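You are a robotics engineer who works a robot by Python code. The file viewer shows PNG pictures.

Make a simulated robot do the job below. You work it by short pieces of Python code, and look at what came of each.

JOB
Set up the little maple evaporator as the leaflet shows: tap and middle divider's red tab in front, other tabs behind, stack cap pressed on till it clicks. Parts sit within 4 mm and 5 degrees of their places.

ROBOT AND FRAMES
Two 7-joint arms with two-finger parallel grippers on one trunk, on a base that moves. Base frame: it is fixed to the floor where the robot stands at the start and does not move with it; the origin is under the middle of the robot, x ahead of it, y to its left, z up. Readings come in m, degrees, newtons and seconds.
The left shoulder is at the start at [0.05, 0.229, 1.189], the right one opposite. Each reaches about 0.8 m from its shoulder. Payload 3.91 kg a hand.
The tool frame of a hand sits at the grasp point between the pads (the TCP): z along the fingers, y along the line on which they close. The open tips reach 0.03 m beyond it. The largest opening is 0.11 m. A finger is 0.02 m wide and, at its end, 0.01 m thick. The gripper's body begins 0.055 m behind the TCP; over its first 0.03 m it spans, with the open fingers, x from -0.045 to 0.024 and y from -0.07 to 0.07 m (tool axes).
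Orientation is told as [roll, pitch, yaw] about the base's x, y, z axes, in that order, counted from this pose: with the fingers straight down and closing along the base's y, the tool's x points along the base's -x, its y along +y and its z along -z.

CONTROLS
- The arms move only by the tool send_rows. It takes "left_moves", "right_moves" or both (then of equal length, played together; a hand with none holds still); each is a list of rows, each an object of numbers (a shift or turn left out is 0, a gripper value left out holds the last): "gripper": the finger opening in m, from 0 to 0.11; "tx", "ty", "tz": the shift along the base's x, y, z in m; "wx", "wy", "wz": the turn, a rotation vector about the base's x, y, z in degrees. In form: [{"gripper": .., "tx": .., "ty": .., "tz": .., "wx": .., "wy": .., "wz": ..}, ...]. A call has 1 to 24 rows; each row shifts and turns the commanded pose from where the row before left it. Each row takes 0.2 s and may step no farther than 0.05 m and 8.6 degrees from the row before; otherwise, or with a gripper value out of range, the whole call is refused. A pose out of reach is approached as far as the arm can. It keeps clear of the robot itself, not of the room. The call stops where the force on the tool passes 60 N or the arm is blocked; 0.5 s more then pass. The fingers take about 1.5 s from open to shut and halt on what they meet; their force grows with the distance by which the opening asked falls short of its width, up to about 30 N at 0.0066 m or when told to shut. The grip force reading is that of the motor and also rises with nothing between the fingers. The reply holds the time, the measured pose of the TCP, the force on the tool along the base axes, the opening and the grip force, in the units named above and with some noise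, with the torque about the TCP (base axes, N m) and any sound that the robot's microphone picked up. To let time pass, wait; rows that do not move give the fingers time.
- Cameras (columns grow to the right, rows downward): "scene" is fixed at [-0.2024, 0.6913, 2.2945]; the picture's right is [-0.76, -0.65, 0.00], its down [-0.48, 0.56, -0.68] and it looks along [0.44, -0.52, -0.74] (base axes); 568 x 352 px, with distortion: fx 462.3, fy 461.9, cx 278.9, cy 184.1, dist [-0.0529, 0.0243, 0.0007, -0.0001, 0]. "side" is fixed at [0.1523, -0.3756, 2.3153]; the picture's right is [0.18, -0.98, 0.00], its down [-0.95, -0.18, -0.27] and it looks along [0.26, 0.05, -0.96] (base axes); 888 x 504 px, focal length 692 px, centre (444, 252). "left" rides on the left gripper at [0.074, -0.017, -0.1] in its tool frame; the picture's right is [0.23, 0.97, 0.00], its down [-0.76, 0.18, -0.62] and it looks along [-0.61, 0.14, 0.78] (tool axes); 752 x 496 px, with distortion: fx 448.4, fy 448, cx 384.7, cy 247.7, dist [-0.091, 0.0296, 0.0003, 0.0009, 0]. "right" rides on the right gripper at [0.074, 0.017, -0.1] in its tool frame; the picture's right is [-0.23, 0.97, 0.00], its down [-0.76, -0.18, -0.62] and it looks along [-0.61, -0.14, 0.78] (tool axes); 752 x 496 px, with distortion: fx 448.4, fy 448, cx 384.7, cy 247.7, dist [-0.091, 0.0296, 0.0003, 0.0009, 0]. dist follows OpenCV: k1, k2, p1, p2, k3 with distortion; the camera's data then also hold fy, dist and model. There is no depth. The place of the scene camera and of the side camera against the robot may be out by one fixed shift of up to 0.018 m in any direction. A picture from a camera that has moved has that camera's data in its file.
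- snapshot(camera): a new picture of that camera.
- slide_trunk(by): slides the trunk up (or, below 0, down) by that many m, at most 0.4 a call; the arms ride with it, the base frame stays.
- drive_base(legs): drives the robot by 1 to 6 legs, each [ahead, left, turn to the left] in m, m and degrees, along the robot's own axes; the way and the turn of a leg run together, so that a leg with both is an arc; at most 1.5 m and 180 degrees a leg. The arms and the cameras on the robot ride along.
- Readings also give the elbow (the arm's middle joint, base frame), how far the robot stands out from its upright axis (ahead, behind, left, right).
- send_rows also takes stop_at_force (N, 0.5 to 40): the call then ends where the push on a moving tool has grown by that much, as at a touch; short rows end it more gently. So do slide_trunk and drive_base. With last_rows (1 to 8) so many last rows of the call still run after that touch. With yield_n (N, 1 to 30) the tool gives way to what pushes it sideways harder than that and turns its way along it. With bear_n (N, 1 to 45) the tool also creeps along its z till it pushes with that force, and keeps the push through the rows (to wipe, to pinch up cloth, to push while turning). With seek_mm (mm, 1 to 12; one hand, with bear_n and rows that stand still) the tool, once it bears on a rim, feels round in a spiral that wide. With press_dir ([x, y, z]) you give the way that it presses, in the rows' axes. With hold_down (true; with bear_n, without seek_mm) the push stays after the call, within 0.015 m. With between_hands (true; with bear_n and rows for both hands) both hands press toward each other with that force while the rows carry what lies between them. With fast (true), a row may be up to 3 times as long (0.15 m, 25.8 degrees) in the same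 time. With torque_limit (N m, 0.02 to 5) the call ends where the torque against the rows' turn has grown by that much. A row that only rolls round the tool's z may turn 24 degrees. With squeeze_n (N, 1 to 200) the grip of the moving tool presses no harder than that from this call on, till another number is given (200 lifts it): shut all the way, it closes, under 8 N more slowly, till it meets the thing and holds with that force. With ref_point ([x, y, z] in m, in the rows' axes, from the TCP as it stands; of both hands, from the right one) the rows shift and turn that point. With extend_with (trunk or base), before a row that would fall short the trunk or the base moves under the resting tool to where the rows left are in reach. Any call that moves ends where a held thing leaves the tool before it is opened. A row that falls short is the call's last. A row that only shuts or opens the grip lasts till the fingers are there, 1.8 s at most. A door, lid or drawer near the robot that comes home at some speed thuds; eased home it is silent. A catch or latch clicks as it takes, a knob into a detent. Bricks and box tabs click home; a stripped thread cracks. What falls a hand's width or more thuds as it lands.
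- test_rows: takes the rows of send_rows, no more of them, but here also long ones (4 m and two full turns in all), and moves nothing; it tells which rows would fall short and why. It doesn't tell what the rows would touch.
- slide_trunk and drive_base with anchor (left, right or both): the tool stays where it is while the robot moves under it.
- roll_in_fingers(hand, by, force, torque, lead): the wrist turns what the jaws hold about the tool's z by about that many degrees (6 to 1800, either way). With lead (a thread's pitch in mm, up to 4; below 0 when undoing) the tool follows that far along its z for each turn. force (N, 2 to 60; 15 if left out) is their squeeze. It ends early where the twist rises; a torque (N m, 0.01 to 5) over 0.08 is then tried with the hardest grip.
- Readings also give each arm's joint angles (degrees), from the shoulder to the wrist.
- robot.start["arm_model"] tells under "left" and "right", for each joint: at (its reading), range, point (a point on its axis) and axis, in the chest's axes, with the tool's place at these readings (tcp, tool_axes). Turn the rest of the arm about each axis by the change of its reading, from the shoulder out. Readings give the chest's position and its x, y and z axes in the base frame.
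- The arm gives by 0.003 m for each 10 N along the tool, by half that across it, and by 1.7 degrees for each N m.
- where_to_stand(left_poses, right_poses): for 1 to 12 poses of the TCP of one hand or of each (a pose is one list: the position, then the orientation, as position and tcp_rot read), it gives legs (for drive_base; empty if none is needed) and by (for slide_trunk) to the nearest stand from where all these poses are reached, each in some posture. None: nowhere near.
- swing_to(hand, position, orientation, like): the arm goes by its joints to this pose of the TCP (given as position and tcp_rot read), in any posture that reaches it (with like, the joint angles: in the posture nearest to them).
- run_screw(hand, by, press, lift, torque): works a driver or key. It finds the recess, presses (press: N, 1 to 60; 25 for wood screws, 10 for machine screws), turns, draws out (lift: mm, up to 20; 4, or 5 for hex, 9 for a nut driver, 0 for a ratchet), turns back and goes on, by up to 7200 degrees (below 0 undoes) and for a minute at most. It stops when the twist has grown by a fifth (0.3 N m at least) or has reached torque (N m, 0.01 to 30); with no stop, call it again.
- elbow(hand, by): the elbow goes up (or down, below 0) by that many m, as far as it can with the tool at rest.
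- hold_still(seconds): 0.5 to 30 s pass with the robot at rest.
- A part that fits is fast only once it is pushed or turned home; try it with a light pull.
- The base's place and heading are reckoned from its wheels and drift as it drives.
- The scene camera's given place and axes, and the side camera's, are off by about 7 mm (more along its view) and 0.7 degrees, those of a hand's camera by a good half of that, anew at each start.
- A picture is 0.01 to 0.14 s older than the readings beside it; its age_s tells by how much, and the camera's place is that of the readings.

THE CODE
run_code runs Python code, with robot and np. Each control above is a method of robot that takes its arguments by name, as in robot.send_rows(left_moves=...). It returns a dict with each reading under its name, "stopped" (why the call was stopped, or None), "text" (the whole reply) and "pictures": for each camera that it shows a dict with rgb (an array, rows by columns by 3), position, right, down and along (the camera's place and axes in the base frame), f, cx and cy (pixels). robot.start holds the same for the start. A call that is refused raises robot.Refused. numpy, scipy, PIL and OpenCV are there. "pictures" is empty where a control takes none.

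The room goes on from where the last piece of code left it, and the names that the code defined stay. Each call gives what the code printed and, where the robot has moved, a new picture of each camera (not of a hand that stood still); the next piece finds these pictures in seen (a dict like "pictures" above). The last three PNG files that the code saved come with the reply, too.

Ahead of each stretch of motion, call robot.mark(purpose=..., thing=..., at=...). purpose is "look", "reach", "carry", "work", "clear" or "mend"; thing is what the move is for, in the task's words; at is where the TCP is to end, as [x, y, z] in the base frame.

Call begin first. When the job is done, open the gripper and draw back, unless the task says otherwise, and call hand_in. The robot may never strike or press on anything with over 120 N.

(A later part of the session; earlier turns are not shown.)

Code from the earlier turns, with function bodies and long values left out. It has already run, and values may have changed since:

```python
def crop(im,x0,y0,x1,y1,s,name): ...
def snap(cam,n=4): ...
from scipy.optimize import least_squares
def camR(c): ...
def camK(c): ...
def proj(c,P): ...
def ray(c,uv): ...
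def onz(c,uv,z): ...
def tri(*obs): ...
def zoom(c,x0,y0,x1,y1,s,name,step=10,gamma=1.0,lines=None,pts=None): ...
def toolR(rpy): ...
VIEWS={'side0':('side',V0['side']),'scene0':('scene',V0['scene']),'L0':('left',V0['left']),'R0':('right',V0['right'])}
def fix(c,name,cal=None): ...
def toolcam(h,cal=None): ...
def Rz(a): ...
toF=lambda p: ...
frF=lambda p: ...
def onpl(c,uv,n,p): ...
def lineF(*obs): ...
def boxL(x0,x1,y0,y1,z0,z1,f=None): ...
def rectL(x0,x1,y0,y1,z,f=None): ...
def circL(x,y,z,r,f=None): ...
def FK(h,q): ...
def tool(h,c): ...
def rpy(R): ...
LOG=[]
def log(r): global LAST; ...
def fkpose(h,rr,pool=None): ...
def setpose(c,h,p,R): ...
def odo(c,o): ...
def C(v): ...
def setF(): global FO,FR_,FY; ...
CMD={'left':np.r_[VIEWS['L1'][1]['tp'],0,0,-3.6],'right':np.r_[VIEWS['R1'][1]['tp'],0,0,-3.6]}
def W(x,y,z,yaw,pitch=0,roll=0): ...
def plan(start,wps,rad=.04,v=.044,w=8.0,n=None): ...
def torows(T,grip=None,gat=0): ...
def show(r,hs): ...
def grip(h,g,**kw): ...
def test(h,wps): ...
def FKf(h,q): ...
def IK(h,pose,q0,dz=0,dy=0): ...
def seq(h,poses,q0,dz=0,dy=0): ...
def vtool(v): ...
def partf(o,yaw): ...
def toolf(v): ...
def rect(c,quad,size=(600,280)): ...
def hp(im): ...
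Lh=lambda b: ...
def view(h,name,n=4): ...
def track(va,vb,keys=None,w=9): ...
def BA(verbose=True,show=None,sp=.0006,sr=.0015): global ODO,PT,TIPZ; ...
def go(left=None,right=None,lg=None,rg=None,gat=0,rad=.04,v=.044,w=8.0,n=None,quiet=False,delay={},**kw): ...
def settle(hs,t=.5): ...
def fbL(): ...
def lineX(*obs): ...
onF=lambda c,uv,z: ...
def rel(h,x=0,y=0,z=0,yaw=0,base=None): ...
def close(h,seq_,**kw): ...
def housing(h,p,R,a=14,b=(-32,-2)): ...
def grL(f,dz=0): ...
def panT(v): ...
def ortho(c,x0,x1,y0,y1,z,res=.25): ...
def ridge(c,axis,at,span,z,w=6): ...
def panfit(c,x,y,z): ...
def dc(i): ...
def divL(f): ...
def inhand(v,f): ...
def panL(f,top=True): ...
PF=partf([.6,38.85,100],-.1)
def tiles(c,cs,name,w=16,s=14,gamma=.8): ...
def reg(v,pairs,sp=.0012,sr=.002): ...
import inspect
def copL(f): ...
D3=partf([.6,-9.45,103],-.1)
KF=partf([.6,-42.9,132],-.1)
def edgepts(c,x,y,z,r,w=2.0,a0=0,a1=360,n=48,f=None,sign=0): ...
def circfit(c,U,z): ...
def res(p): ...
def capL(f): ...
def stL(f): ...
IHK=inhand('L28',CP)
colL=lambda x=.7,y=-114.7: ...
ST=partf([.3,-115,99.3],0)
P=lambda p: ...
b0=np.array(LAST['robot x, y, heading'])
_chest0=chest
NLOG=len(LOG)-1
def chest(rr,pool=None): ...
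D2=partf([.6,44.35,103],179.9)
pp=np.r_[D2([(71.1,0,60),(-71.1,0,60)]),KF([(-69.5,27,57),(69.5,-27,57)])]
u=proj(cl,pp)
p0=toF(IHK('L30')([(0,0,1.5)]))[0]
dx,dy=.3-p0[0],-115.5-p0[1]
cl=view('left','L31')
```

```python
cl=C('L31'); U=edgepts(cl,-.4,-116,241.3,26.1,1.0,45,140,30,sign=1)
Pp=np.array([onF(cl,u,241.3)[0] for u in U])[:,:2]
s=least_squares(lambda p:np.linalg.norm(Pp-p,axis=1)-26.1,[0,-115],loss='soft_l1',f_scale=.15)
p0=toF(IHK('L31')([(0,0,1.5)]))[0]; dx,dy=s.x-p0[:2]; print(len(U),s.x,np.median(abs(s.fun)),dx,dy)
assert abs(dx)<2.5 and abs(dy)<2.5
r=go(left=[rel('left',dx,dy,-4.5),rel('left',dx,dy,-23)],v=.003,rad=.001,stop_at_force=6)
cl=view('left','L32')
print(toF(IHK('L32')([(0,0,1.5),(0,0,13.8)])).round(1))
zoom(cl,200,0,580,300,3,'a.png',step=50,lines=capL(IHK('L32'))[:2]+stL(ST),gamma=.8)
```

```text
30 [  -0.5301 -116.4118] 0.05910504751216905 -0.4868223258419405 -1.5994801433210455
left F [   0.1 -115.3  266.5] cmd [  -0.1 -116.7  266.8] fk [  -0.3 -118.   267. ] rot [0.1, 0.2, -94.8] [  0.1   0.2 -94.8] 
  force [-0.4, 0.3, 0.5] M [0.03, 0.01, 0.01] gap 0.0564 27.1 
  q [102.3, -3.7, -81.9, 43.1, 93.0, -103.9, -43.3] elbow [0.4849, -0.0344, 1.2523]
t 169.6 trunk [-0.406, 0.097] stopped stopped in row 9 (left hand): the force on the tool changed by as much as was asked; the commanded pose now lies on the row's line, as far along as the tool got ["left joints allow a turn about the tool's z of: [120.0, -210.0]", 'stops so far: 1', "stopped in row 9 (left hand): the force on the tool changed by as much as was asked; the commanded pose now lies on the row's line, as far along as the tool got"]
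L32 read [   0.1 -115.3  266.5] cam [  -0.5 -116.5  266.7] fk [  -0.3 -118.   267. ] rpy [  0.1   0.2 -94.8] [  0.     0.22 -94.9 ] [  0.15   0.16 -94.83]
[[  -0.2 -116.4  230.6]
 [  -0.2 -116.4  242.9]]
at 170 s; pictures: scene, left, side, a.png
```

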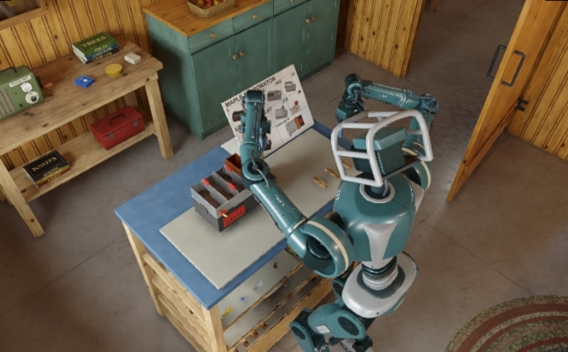

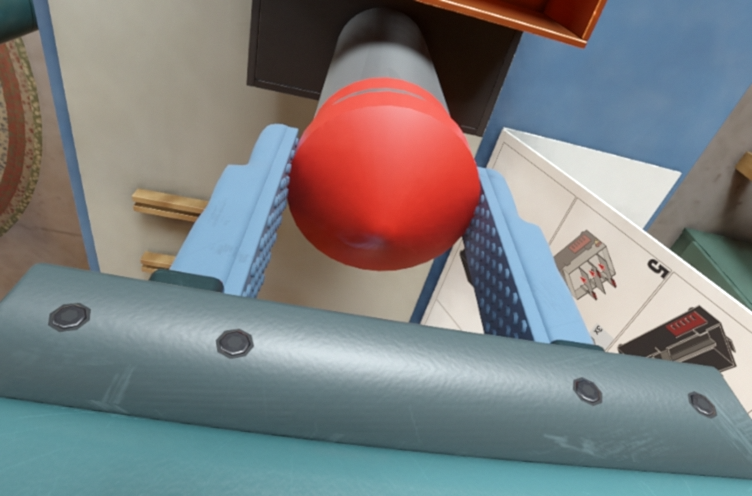

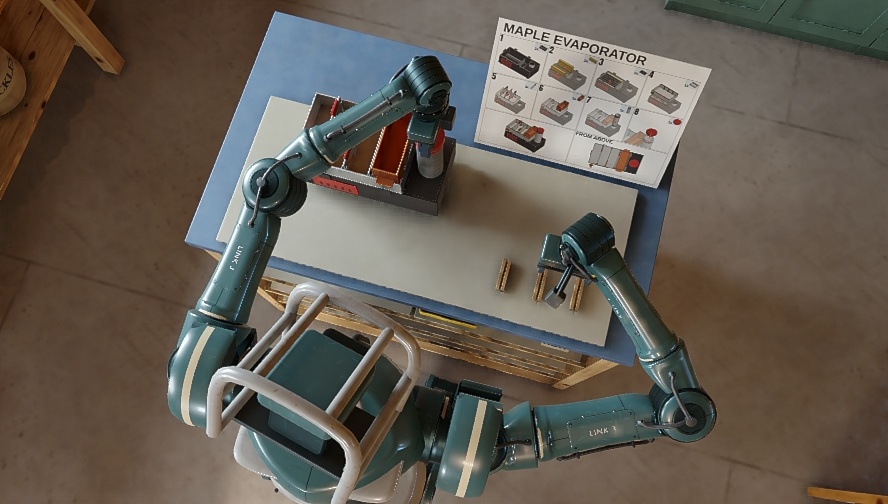

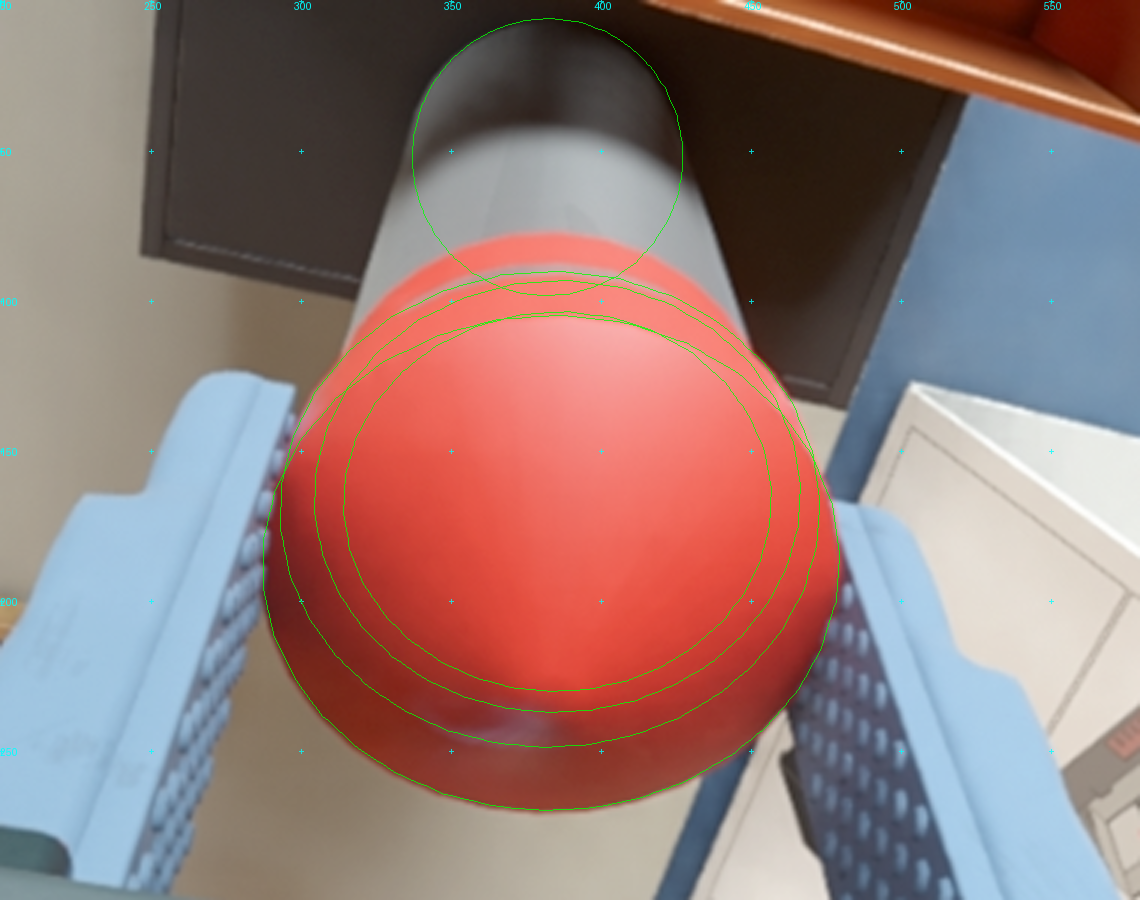

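```python
robot.mark(purpose='work',thing='stack cap',at=list(rel('left',0,0,-2)[:3]))
r=robot.send_rows(left_moves=[{}]*4,bear_n=20); log(r); print(r['text'])
show(r,['left'])
cl=view('left','L33')
zoom(cl,200,0,580,300,3,'a.png',step=50,lines=capL(IHK('L33'))[:2],gamma=.8)
```

```text
clock: 170.6
left_position: [0.6787, -0.2455, 1.1347]
left_tcp_rot: [0.2, 0.1, -94.9]
left_wrist_force: [1.7, 0.9, 19.2]
left_mean force: [0.74, 0.85, 12.96]
left_moment: [0.1, 0.17, -0.02]
left_finger_gap: 0.0564
left_finger_force: 27.4
left_joint angles: [101.9, -3.5, -81.8, 43.4, 92.7, -103.7, -43.2]
left_elbow: [0.4825, -0.0296, 1.2546]
right_position: [0.463, -0.5306, 1.1464]
right_tcp_rot: [-0.2, -0.1, -5.2]
right_wrist_force: [0.1, -0.2, -0.5]
right_mean force: [0.17, 0.11, -0.1]
right_moment: [0.0, -0.02, -0.01]
right_finger_gap: 0.0719
right_finger_force: 0.1
right_joint angles: [107.4, 69.6, -80.6, 116.5, -72.5, 110.1, -128.0]
right_elbow: [0.2594, -0.7218, 1.228]
left joints allow a turn about the tool's z of: [130.0, -210.0]
trunk travel left (down, up): [-0.406, 0.097]
robot x, y, heading: [0.1215, -0.2026, -3.4]
stands out: [0.616, 0.295, 0.295, 0.577]
chest position: [0.1202, -0.1979, 1.1855]
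chest axes: [[0.9981, -0.0613, 0.0015], [0.0613, 0.9981, -0.0002], [-0.0015, 0.0003, 1.0]]
heard: snap
stops so far: 1
left F [  -1.3 -114.6  263.9] cmd [  -0.1 -116.7  266.8] fk [   0.2 -117.2  263.1] rot [0.2, 0.1, -94.9] [  0.1   0.2 -94.8] 
  force [1.7, 0.9, 19.2] M [0.1, 0.17, -0.02] gap 0.0564 27.4 
  q [101.9, -3.5, -81.8, 43.4, 92.7, -103.7, -43.2] elbow [0.4825, -0.0296, 1.2546]
t 170.6 trunk [-0.406, 0.097] stopped None ['left_mean force: [0.74, 0.85, 12.96]', 'right_mean force: [0.17, 0.11, -0.1]', "left joints allow a turn about the tool's z of: [130.0, -210.0]", 'heard: snap', 'stops so far: 1']
L33 read [  -1.3 -114.6  263.9] cam [  -1.  -116.6  266.4] fk [   0.2 -117.2  263.1] rpy [  0.2   0.1 -94.9] [  0.16   0.17 -94.89] [  0.13   0.13 -94.78]
at 171 s; pictures: scene, side, a.png
```

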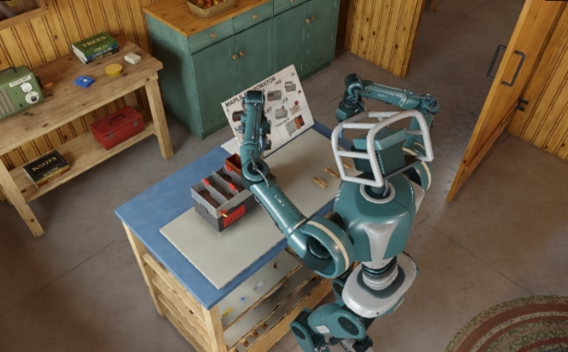

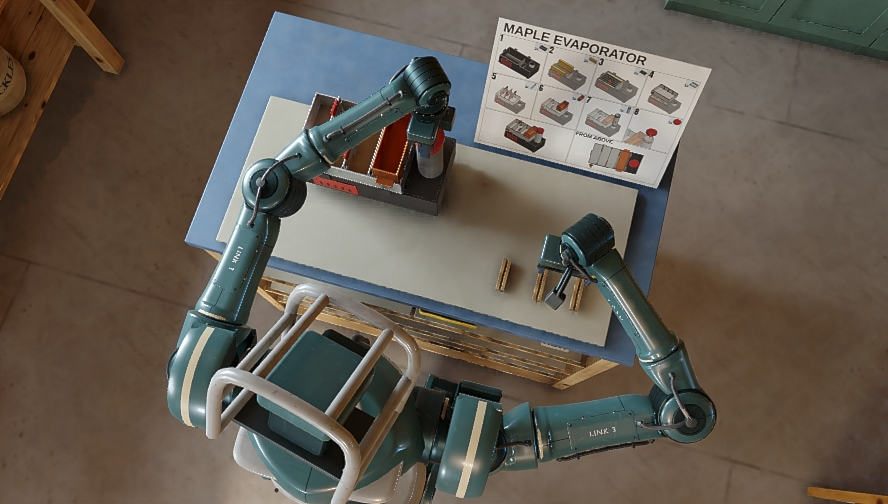

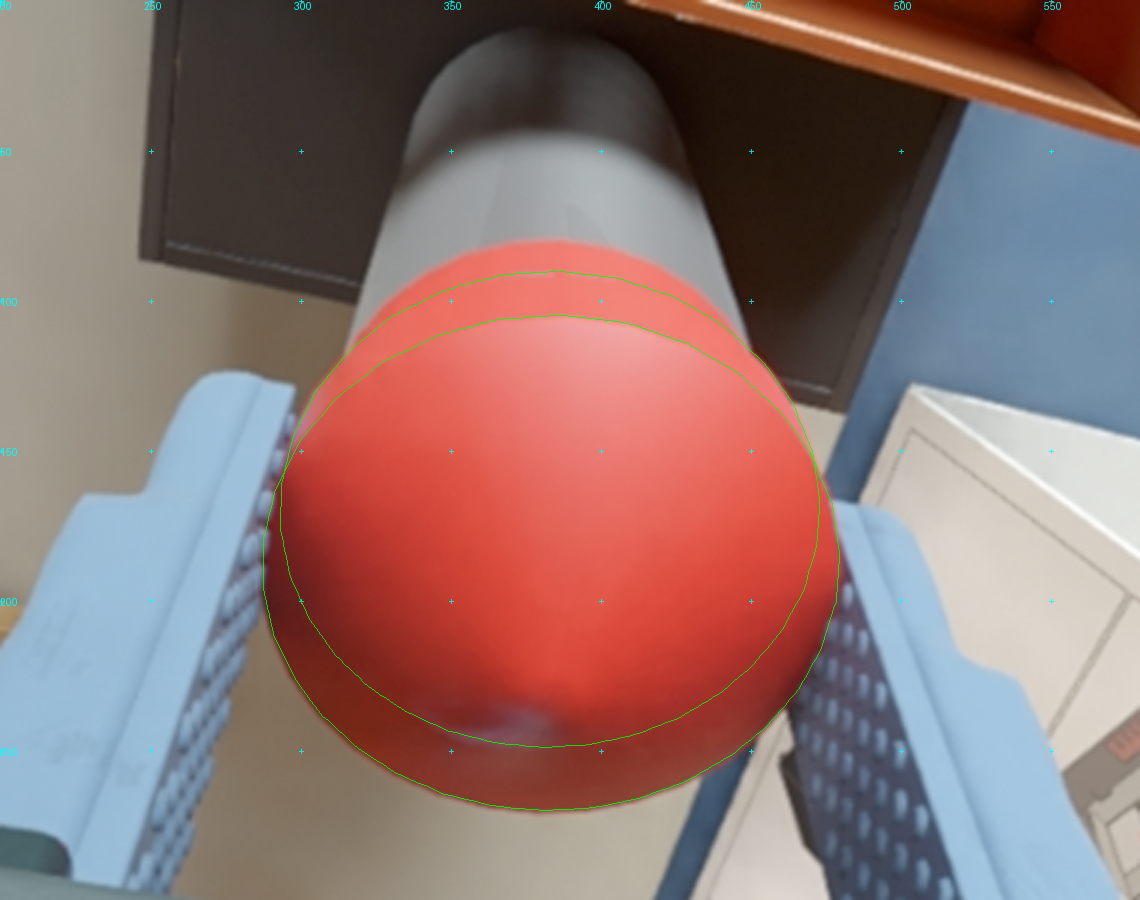

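```python
r=robot.hold_still(seconds=.5); log(r); print(r['left_mean force'],toF(r['left_position']).round(1))
CMD['left'][2]-=.003
if abs(r['left_mean force'][2])<4:
    up=.0018+max(0,r['left_mean force'][2])*.0003
    r=robot.send_rows(left_moves=[{'tz':up/2},{'tz':up/2},{},{},{},{}]); log(r); CMD['left'][2]+=up; show(r,['left'])
    cl=view('left','L34'); zoom(cl,200,0,580,300,3,'a.png',step=50,lines=capL(IHK('L34'))[:2],gamma=.8)
```

```text
[1.48, 1.04, 19.13] [  -1.3 -114.6  263.9]
at 171 s; pictures: scene, side
```

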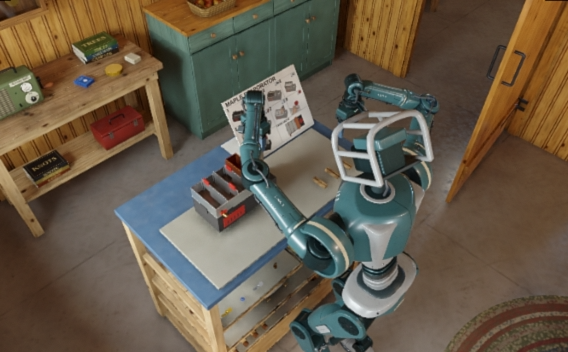

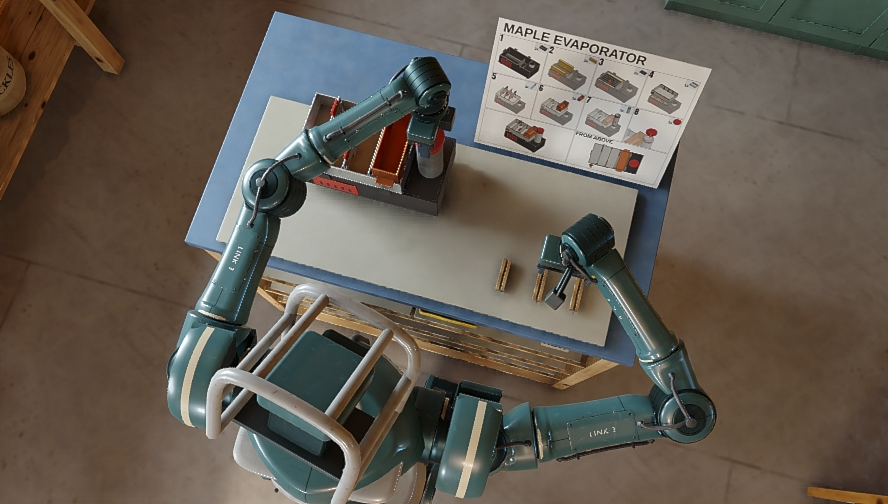

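```python
def ease(up):
    r=robot.send_rows(left_moves=[{'tz':up/2},{'tz':up/2},{},{},{}]); log(r); print(round(up*1000,1),r['left_mean force'],toF(r['left_position']).round(1),[l for l in r['text'].split('\n') if 'heard' in l],r['stopped']); return r
r=ease(.0025)
if r['left_mean force'][2]>0: r=ease(.0018+r['left_mean force'][2]*.0003)
cl=view('left','L34'); zoom(cl,200,0,580,300,3,'a.png',step=50,lines=capL(IHK('L34'))[:2],gamma=.8)
```

```text
2.5 [1.42, 1.3, 14.71] [  -1.2 -114.6  263.9] [] None
6.2 [-0.48, 1.27, 3.25] [  -0.8 -115.   264. ] [] None
L34 read [  -0.8 -115.   264. ] cam [  -0.8 -116.   266.6] fk [  -0.4 -117.7  266.2] rpy [  0.1   0.3 -94.7] [  0.05   0.23 -94.86] [  0.13   0.19 -94.89]
at 173 s; pictures: scene, side, a.png
```

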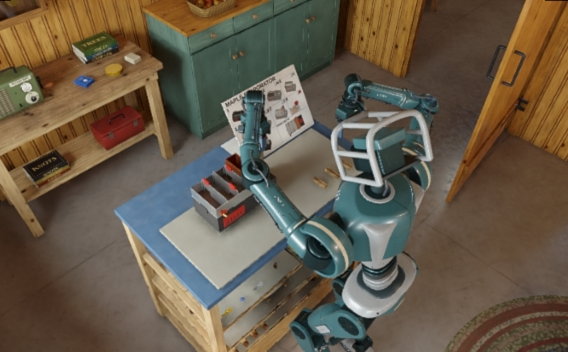

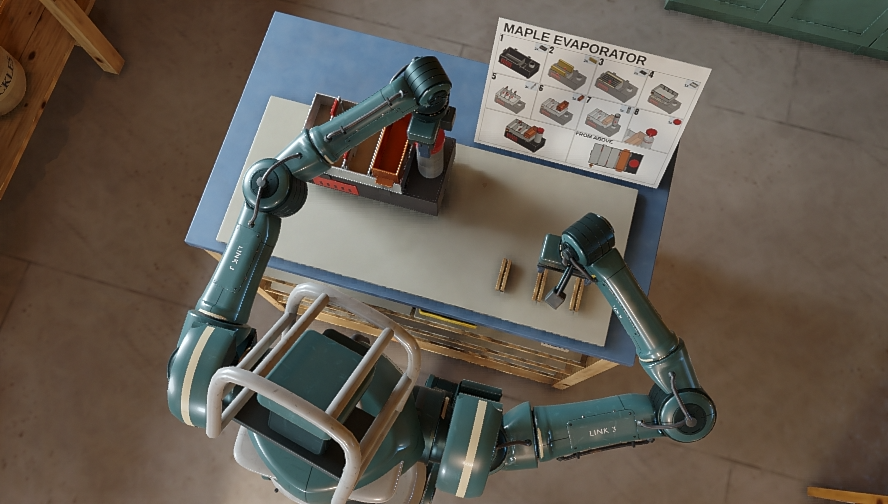

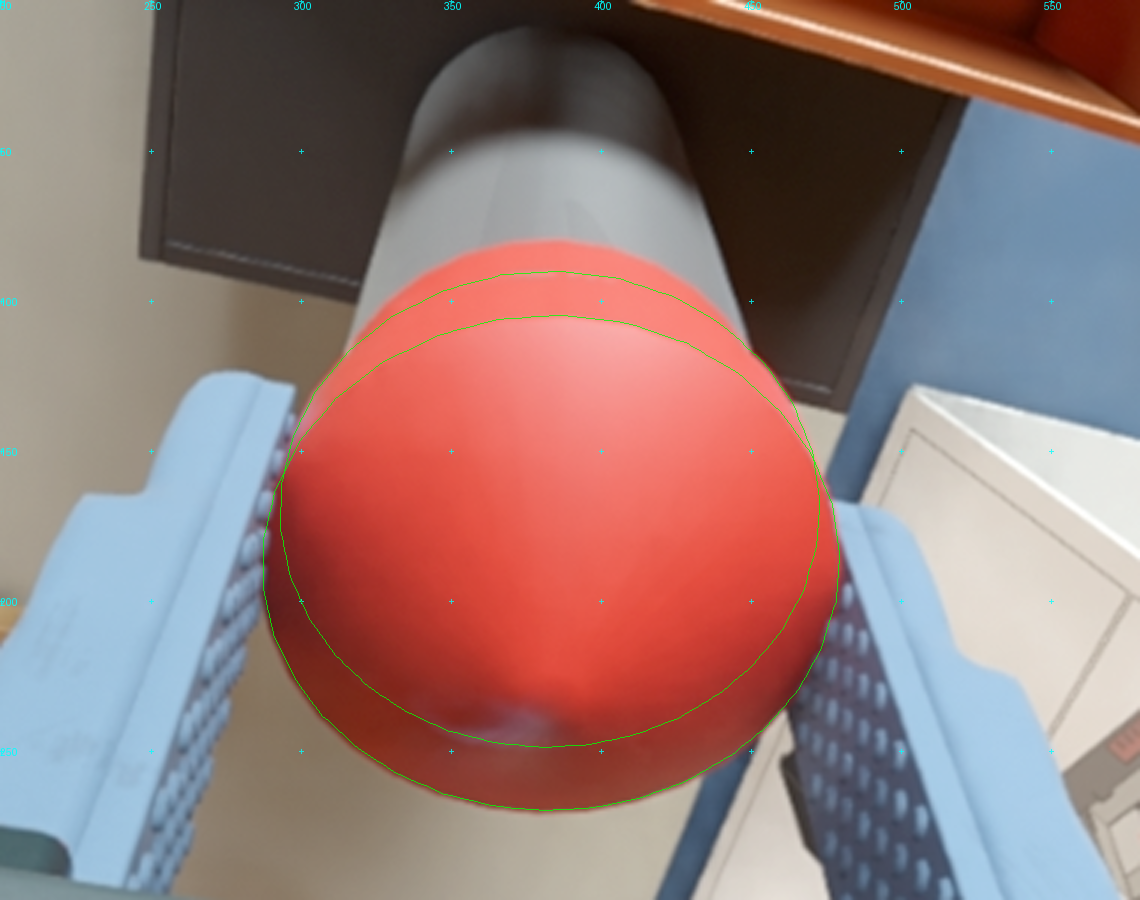

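```python
r=ease(.0045)
cl=view('left','L35'); zoom(cl,200,0,580,300,3,'a.png',step=50,lines=capL(IHK('L35'))[:2],gamma=.8)
for v in('L32','L33','L34','L35'):
    im=C(v)['rgb'].astype(float)[60:100,378:390].mean(1); red=im[:,0]-im[:,1]; g=np.diff(red); i=np.argmax(g[:23]); w=g[i-2:i+3]; print(v,60.5+(w*np.arange(i-2,i+3)).sum()/w.sum())
```

```text
4.5 [-0.11, 0.04, -2.26] [   0.3 -116.8  265.8] [] None
L35 read [   0.3 -116.8  265.8] cam [   0.3 -116.2  268.4] fk [  -0.6 -118.2  267.3] rpy [  0.    0.2 -95. ] [ -0.02   0.23 -94.86] [  0.04   0.28 -94.92]
L32 77.22160934458144
L33 79.54808317089018
L34 79.53267570900124
L35 79.51912045889101
at 174 s; pictures: scene, side, a.png
```

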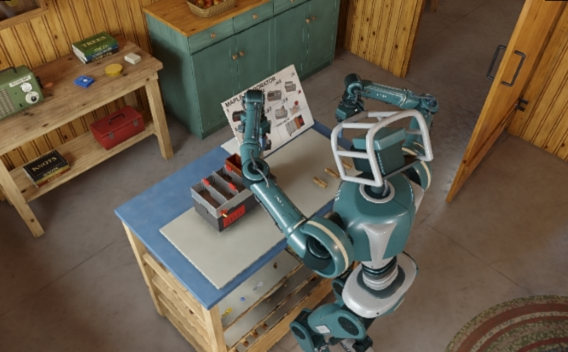

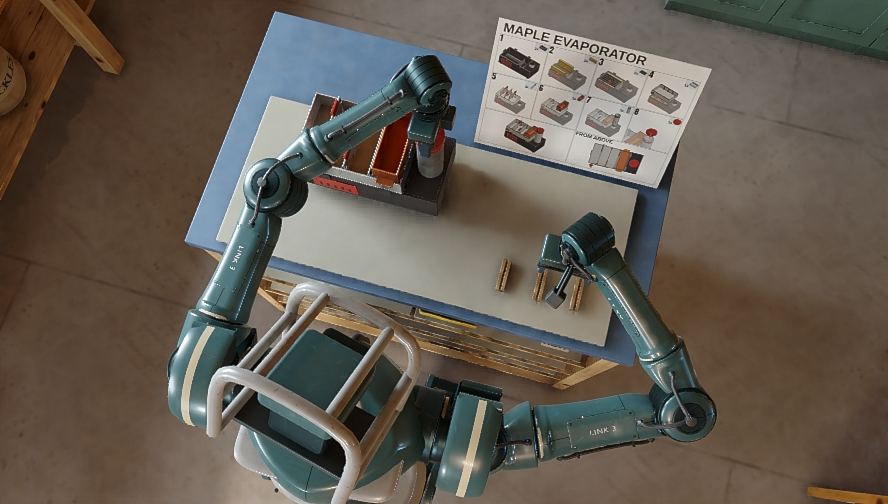

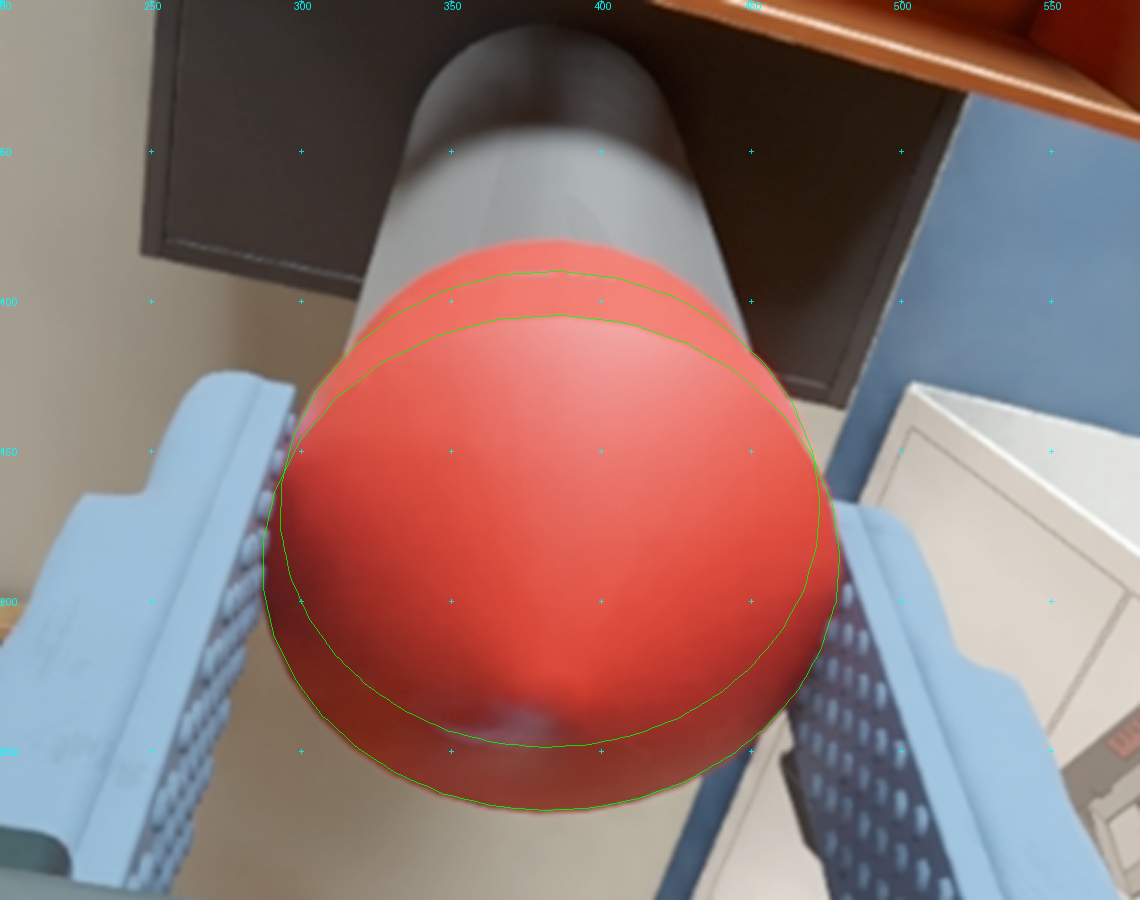

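```python
r=ease(-.0034)
CMD['left'][:3]=(np.array(r['left_position'])+fkpose('left',r)[0])/2
lrest=W(-170,150,295,-90)
robot.mark(purpose='clear',thing='stack cap',at=list(lrest[:3]))
close('left',[.082])
go(left=[rel('left',0,95,35),lrest],rad=.04,v=.036)
VIEWS['s14']=('side',snap('side',8)); VIEWS['sc3']=('scene',snap('scene',8))
D1=partf([.6,98.15,103],-.1); CK=partf([.3,-115,227.5],0)
L=panL(PF)[:1]+copL(KF)[1:2]+divL(D1)[2:]+divL(D2)[2:]+divL(D3)[2:]+capL(CK)[:1]+stL(ST)[2:]
zoom(C('s14'),275,75,470,225,7,'a.png',step=500,lines=L,gamma=.8)
zoom(C('s14'),275,75,470,225,7,'b.png',step=500,gamma=.8)
zoom(C('sc3'),175,120,295,240,8,'c.png',step=500,gamma=.8)
print(panfit(C('s14'),0,38,149.5))
```

```text
-3.4 [-0.29, 1.43, 1.64] [  -0.4 -116.7  265.1] [] None
left F [  -0.  -116.3  264.5] cmd [  -0.3 -117.4  265.1] fk [  -0.9 -118.7  263.4] rot [0.0, 0.4, -94.9] [  0.1   0.2 -94.8] 
  force [0.2, 0.3, 0.3] M [-0.02, 0.01, -0.02] gap 0.0816 0.1 
  q [101.8, -3.9, -81.5, 43.2, 92.3, -104.1, -43.2] elbow [0.4801, -0.0321, 1.2512]
t 176.7 trunk [-0.406, 0.097] stopped None ['left_mean force: [0.15, 0.33, 0.47]', 'right_mean force: [0.03, -0.37, -0.11]', "left joints allow a turn about the tool's z of: [120.0, -210.0]", 'stops so far: 1']
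left F [-170.1  150.8  293.7] cmd [-170.  150.  295.] fk [-169.8  149.8  293.2] rot [0.3, -0.1, -94.9] [  0.   0. -95.] 
  force [0.1, 1.2, -0.1] M [0.01, 0.02, -0.03] gap 0.0816 0.1 
  q [112.8, 57.6, -86.2, 109.0, 109.7, -107.3, -36.6] elbow [0.3682, 0.2666, 1.2591]
t 179.5 trunk [-0.406, 0.097] stopped None ["left joints allow a turn about the tool's z of: [130.0, -210.0]", 'stops so far: 1']
{'back': [74.5, 74.5, 73.5], 'front': [-73.0, -74.9], 'left': [150.8, 151.0], 'right': [-75.4, -73.3]}
at 179 s; pictures: scene, left, side, a.png, b.png, c.png
```

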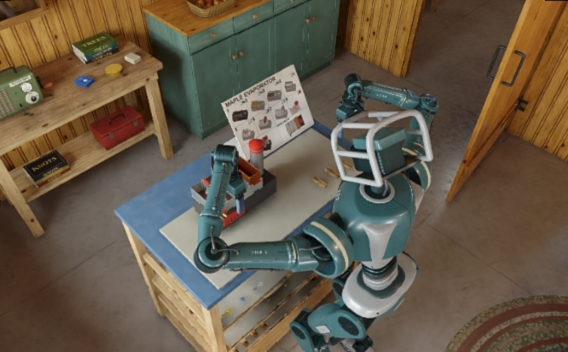

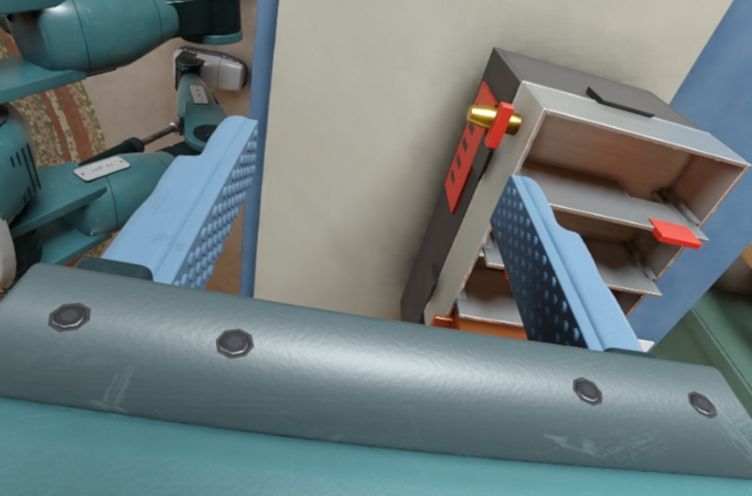

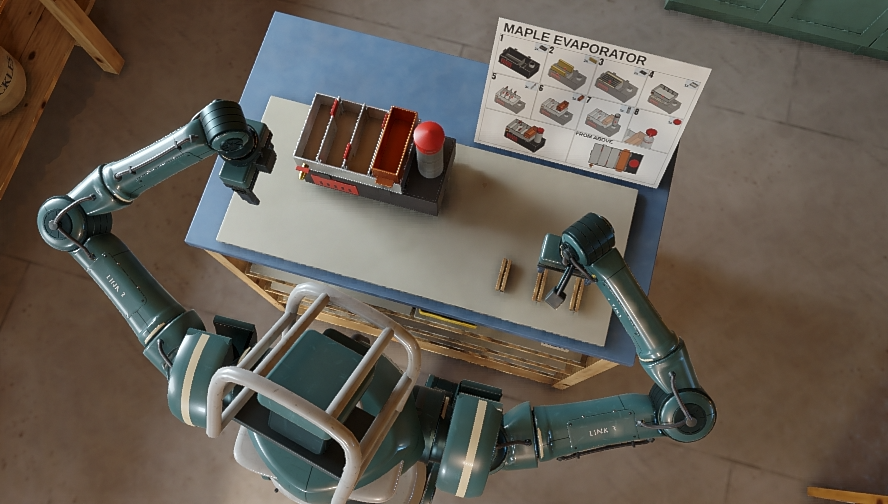

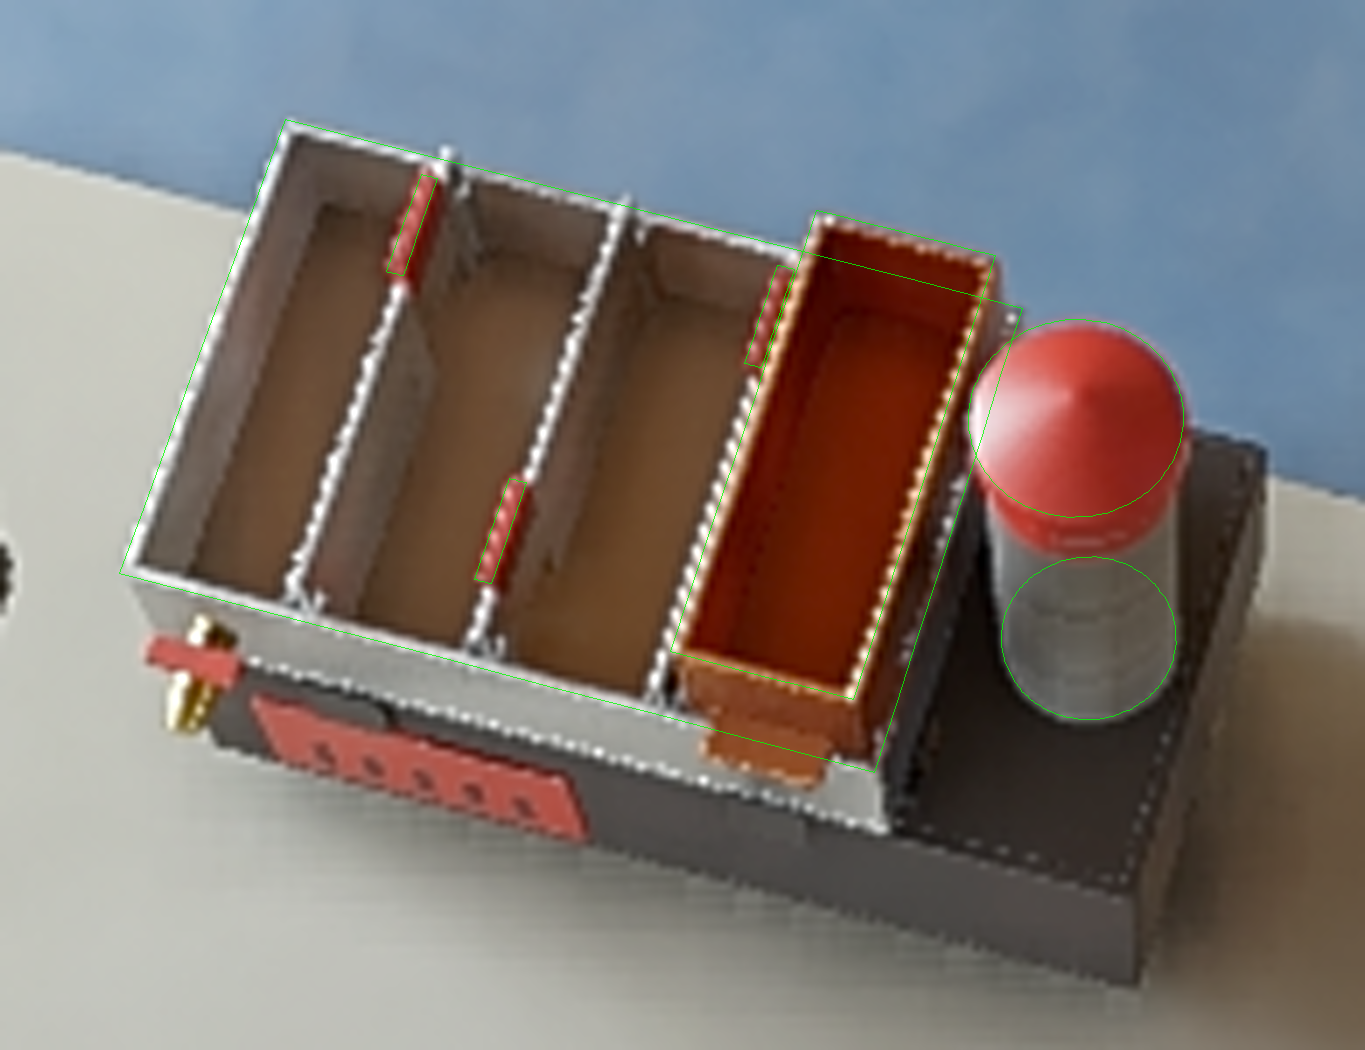

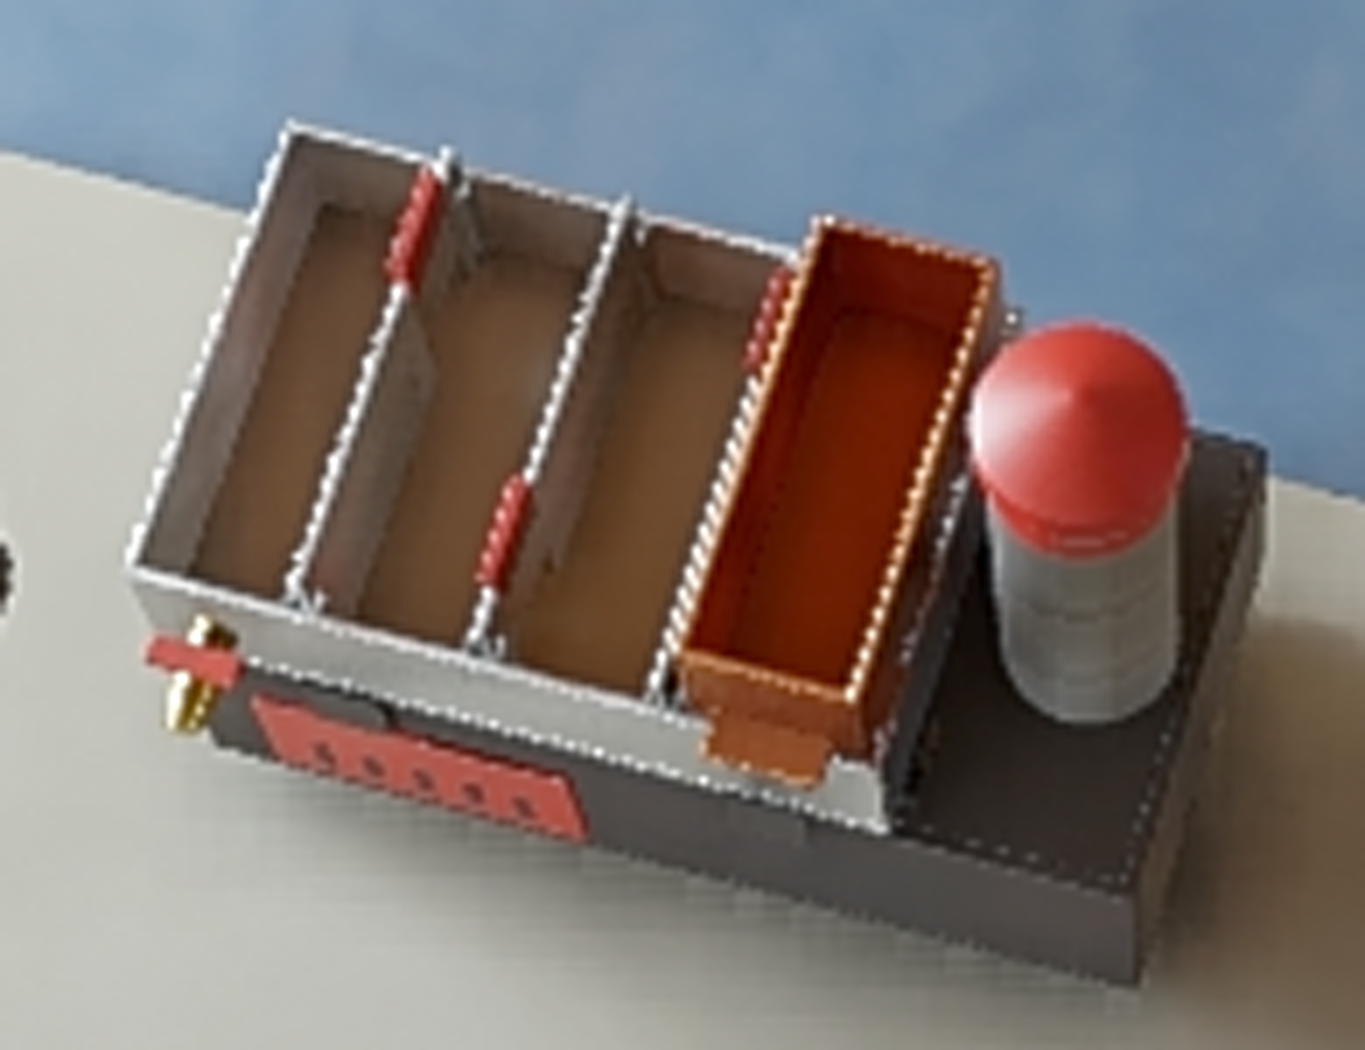

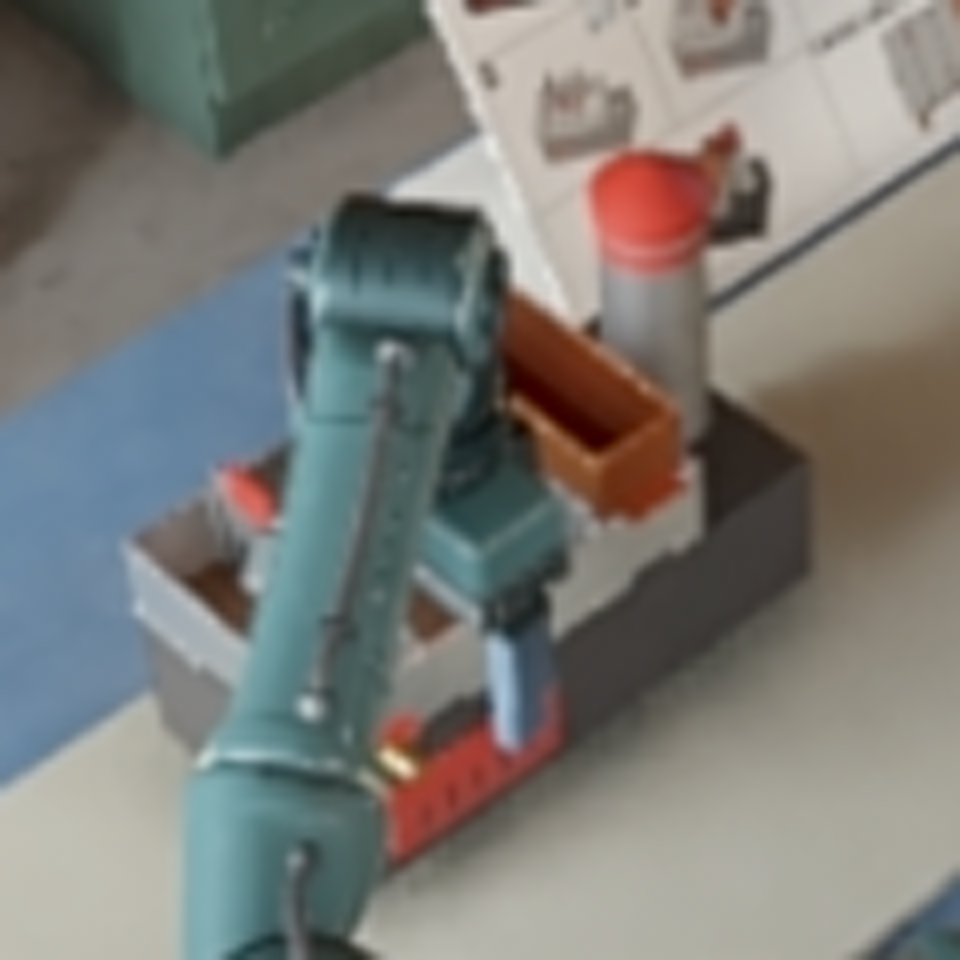

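Request:
hand_in()

```text
Handed in.
```

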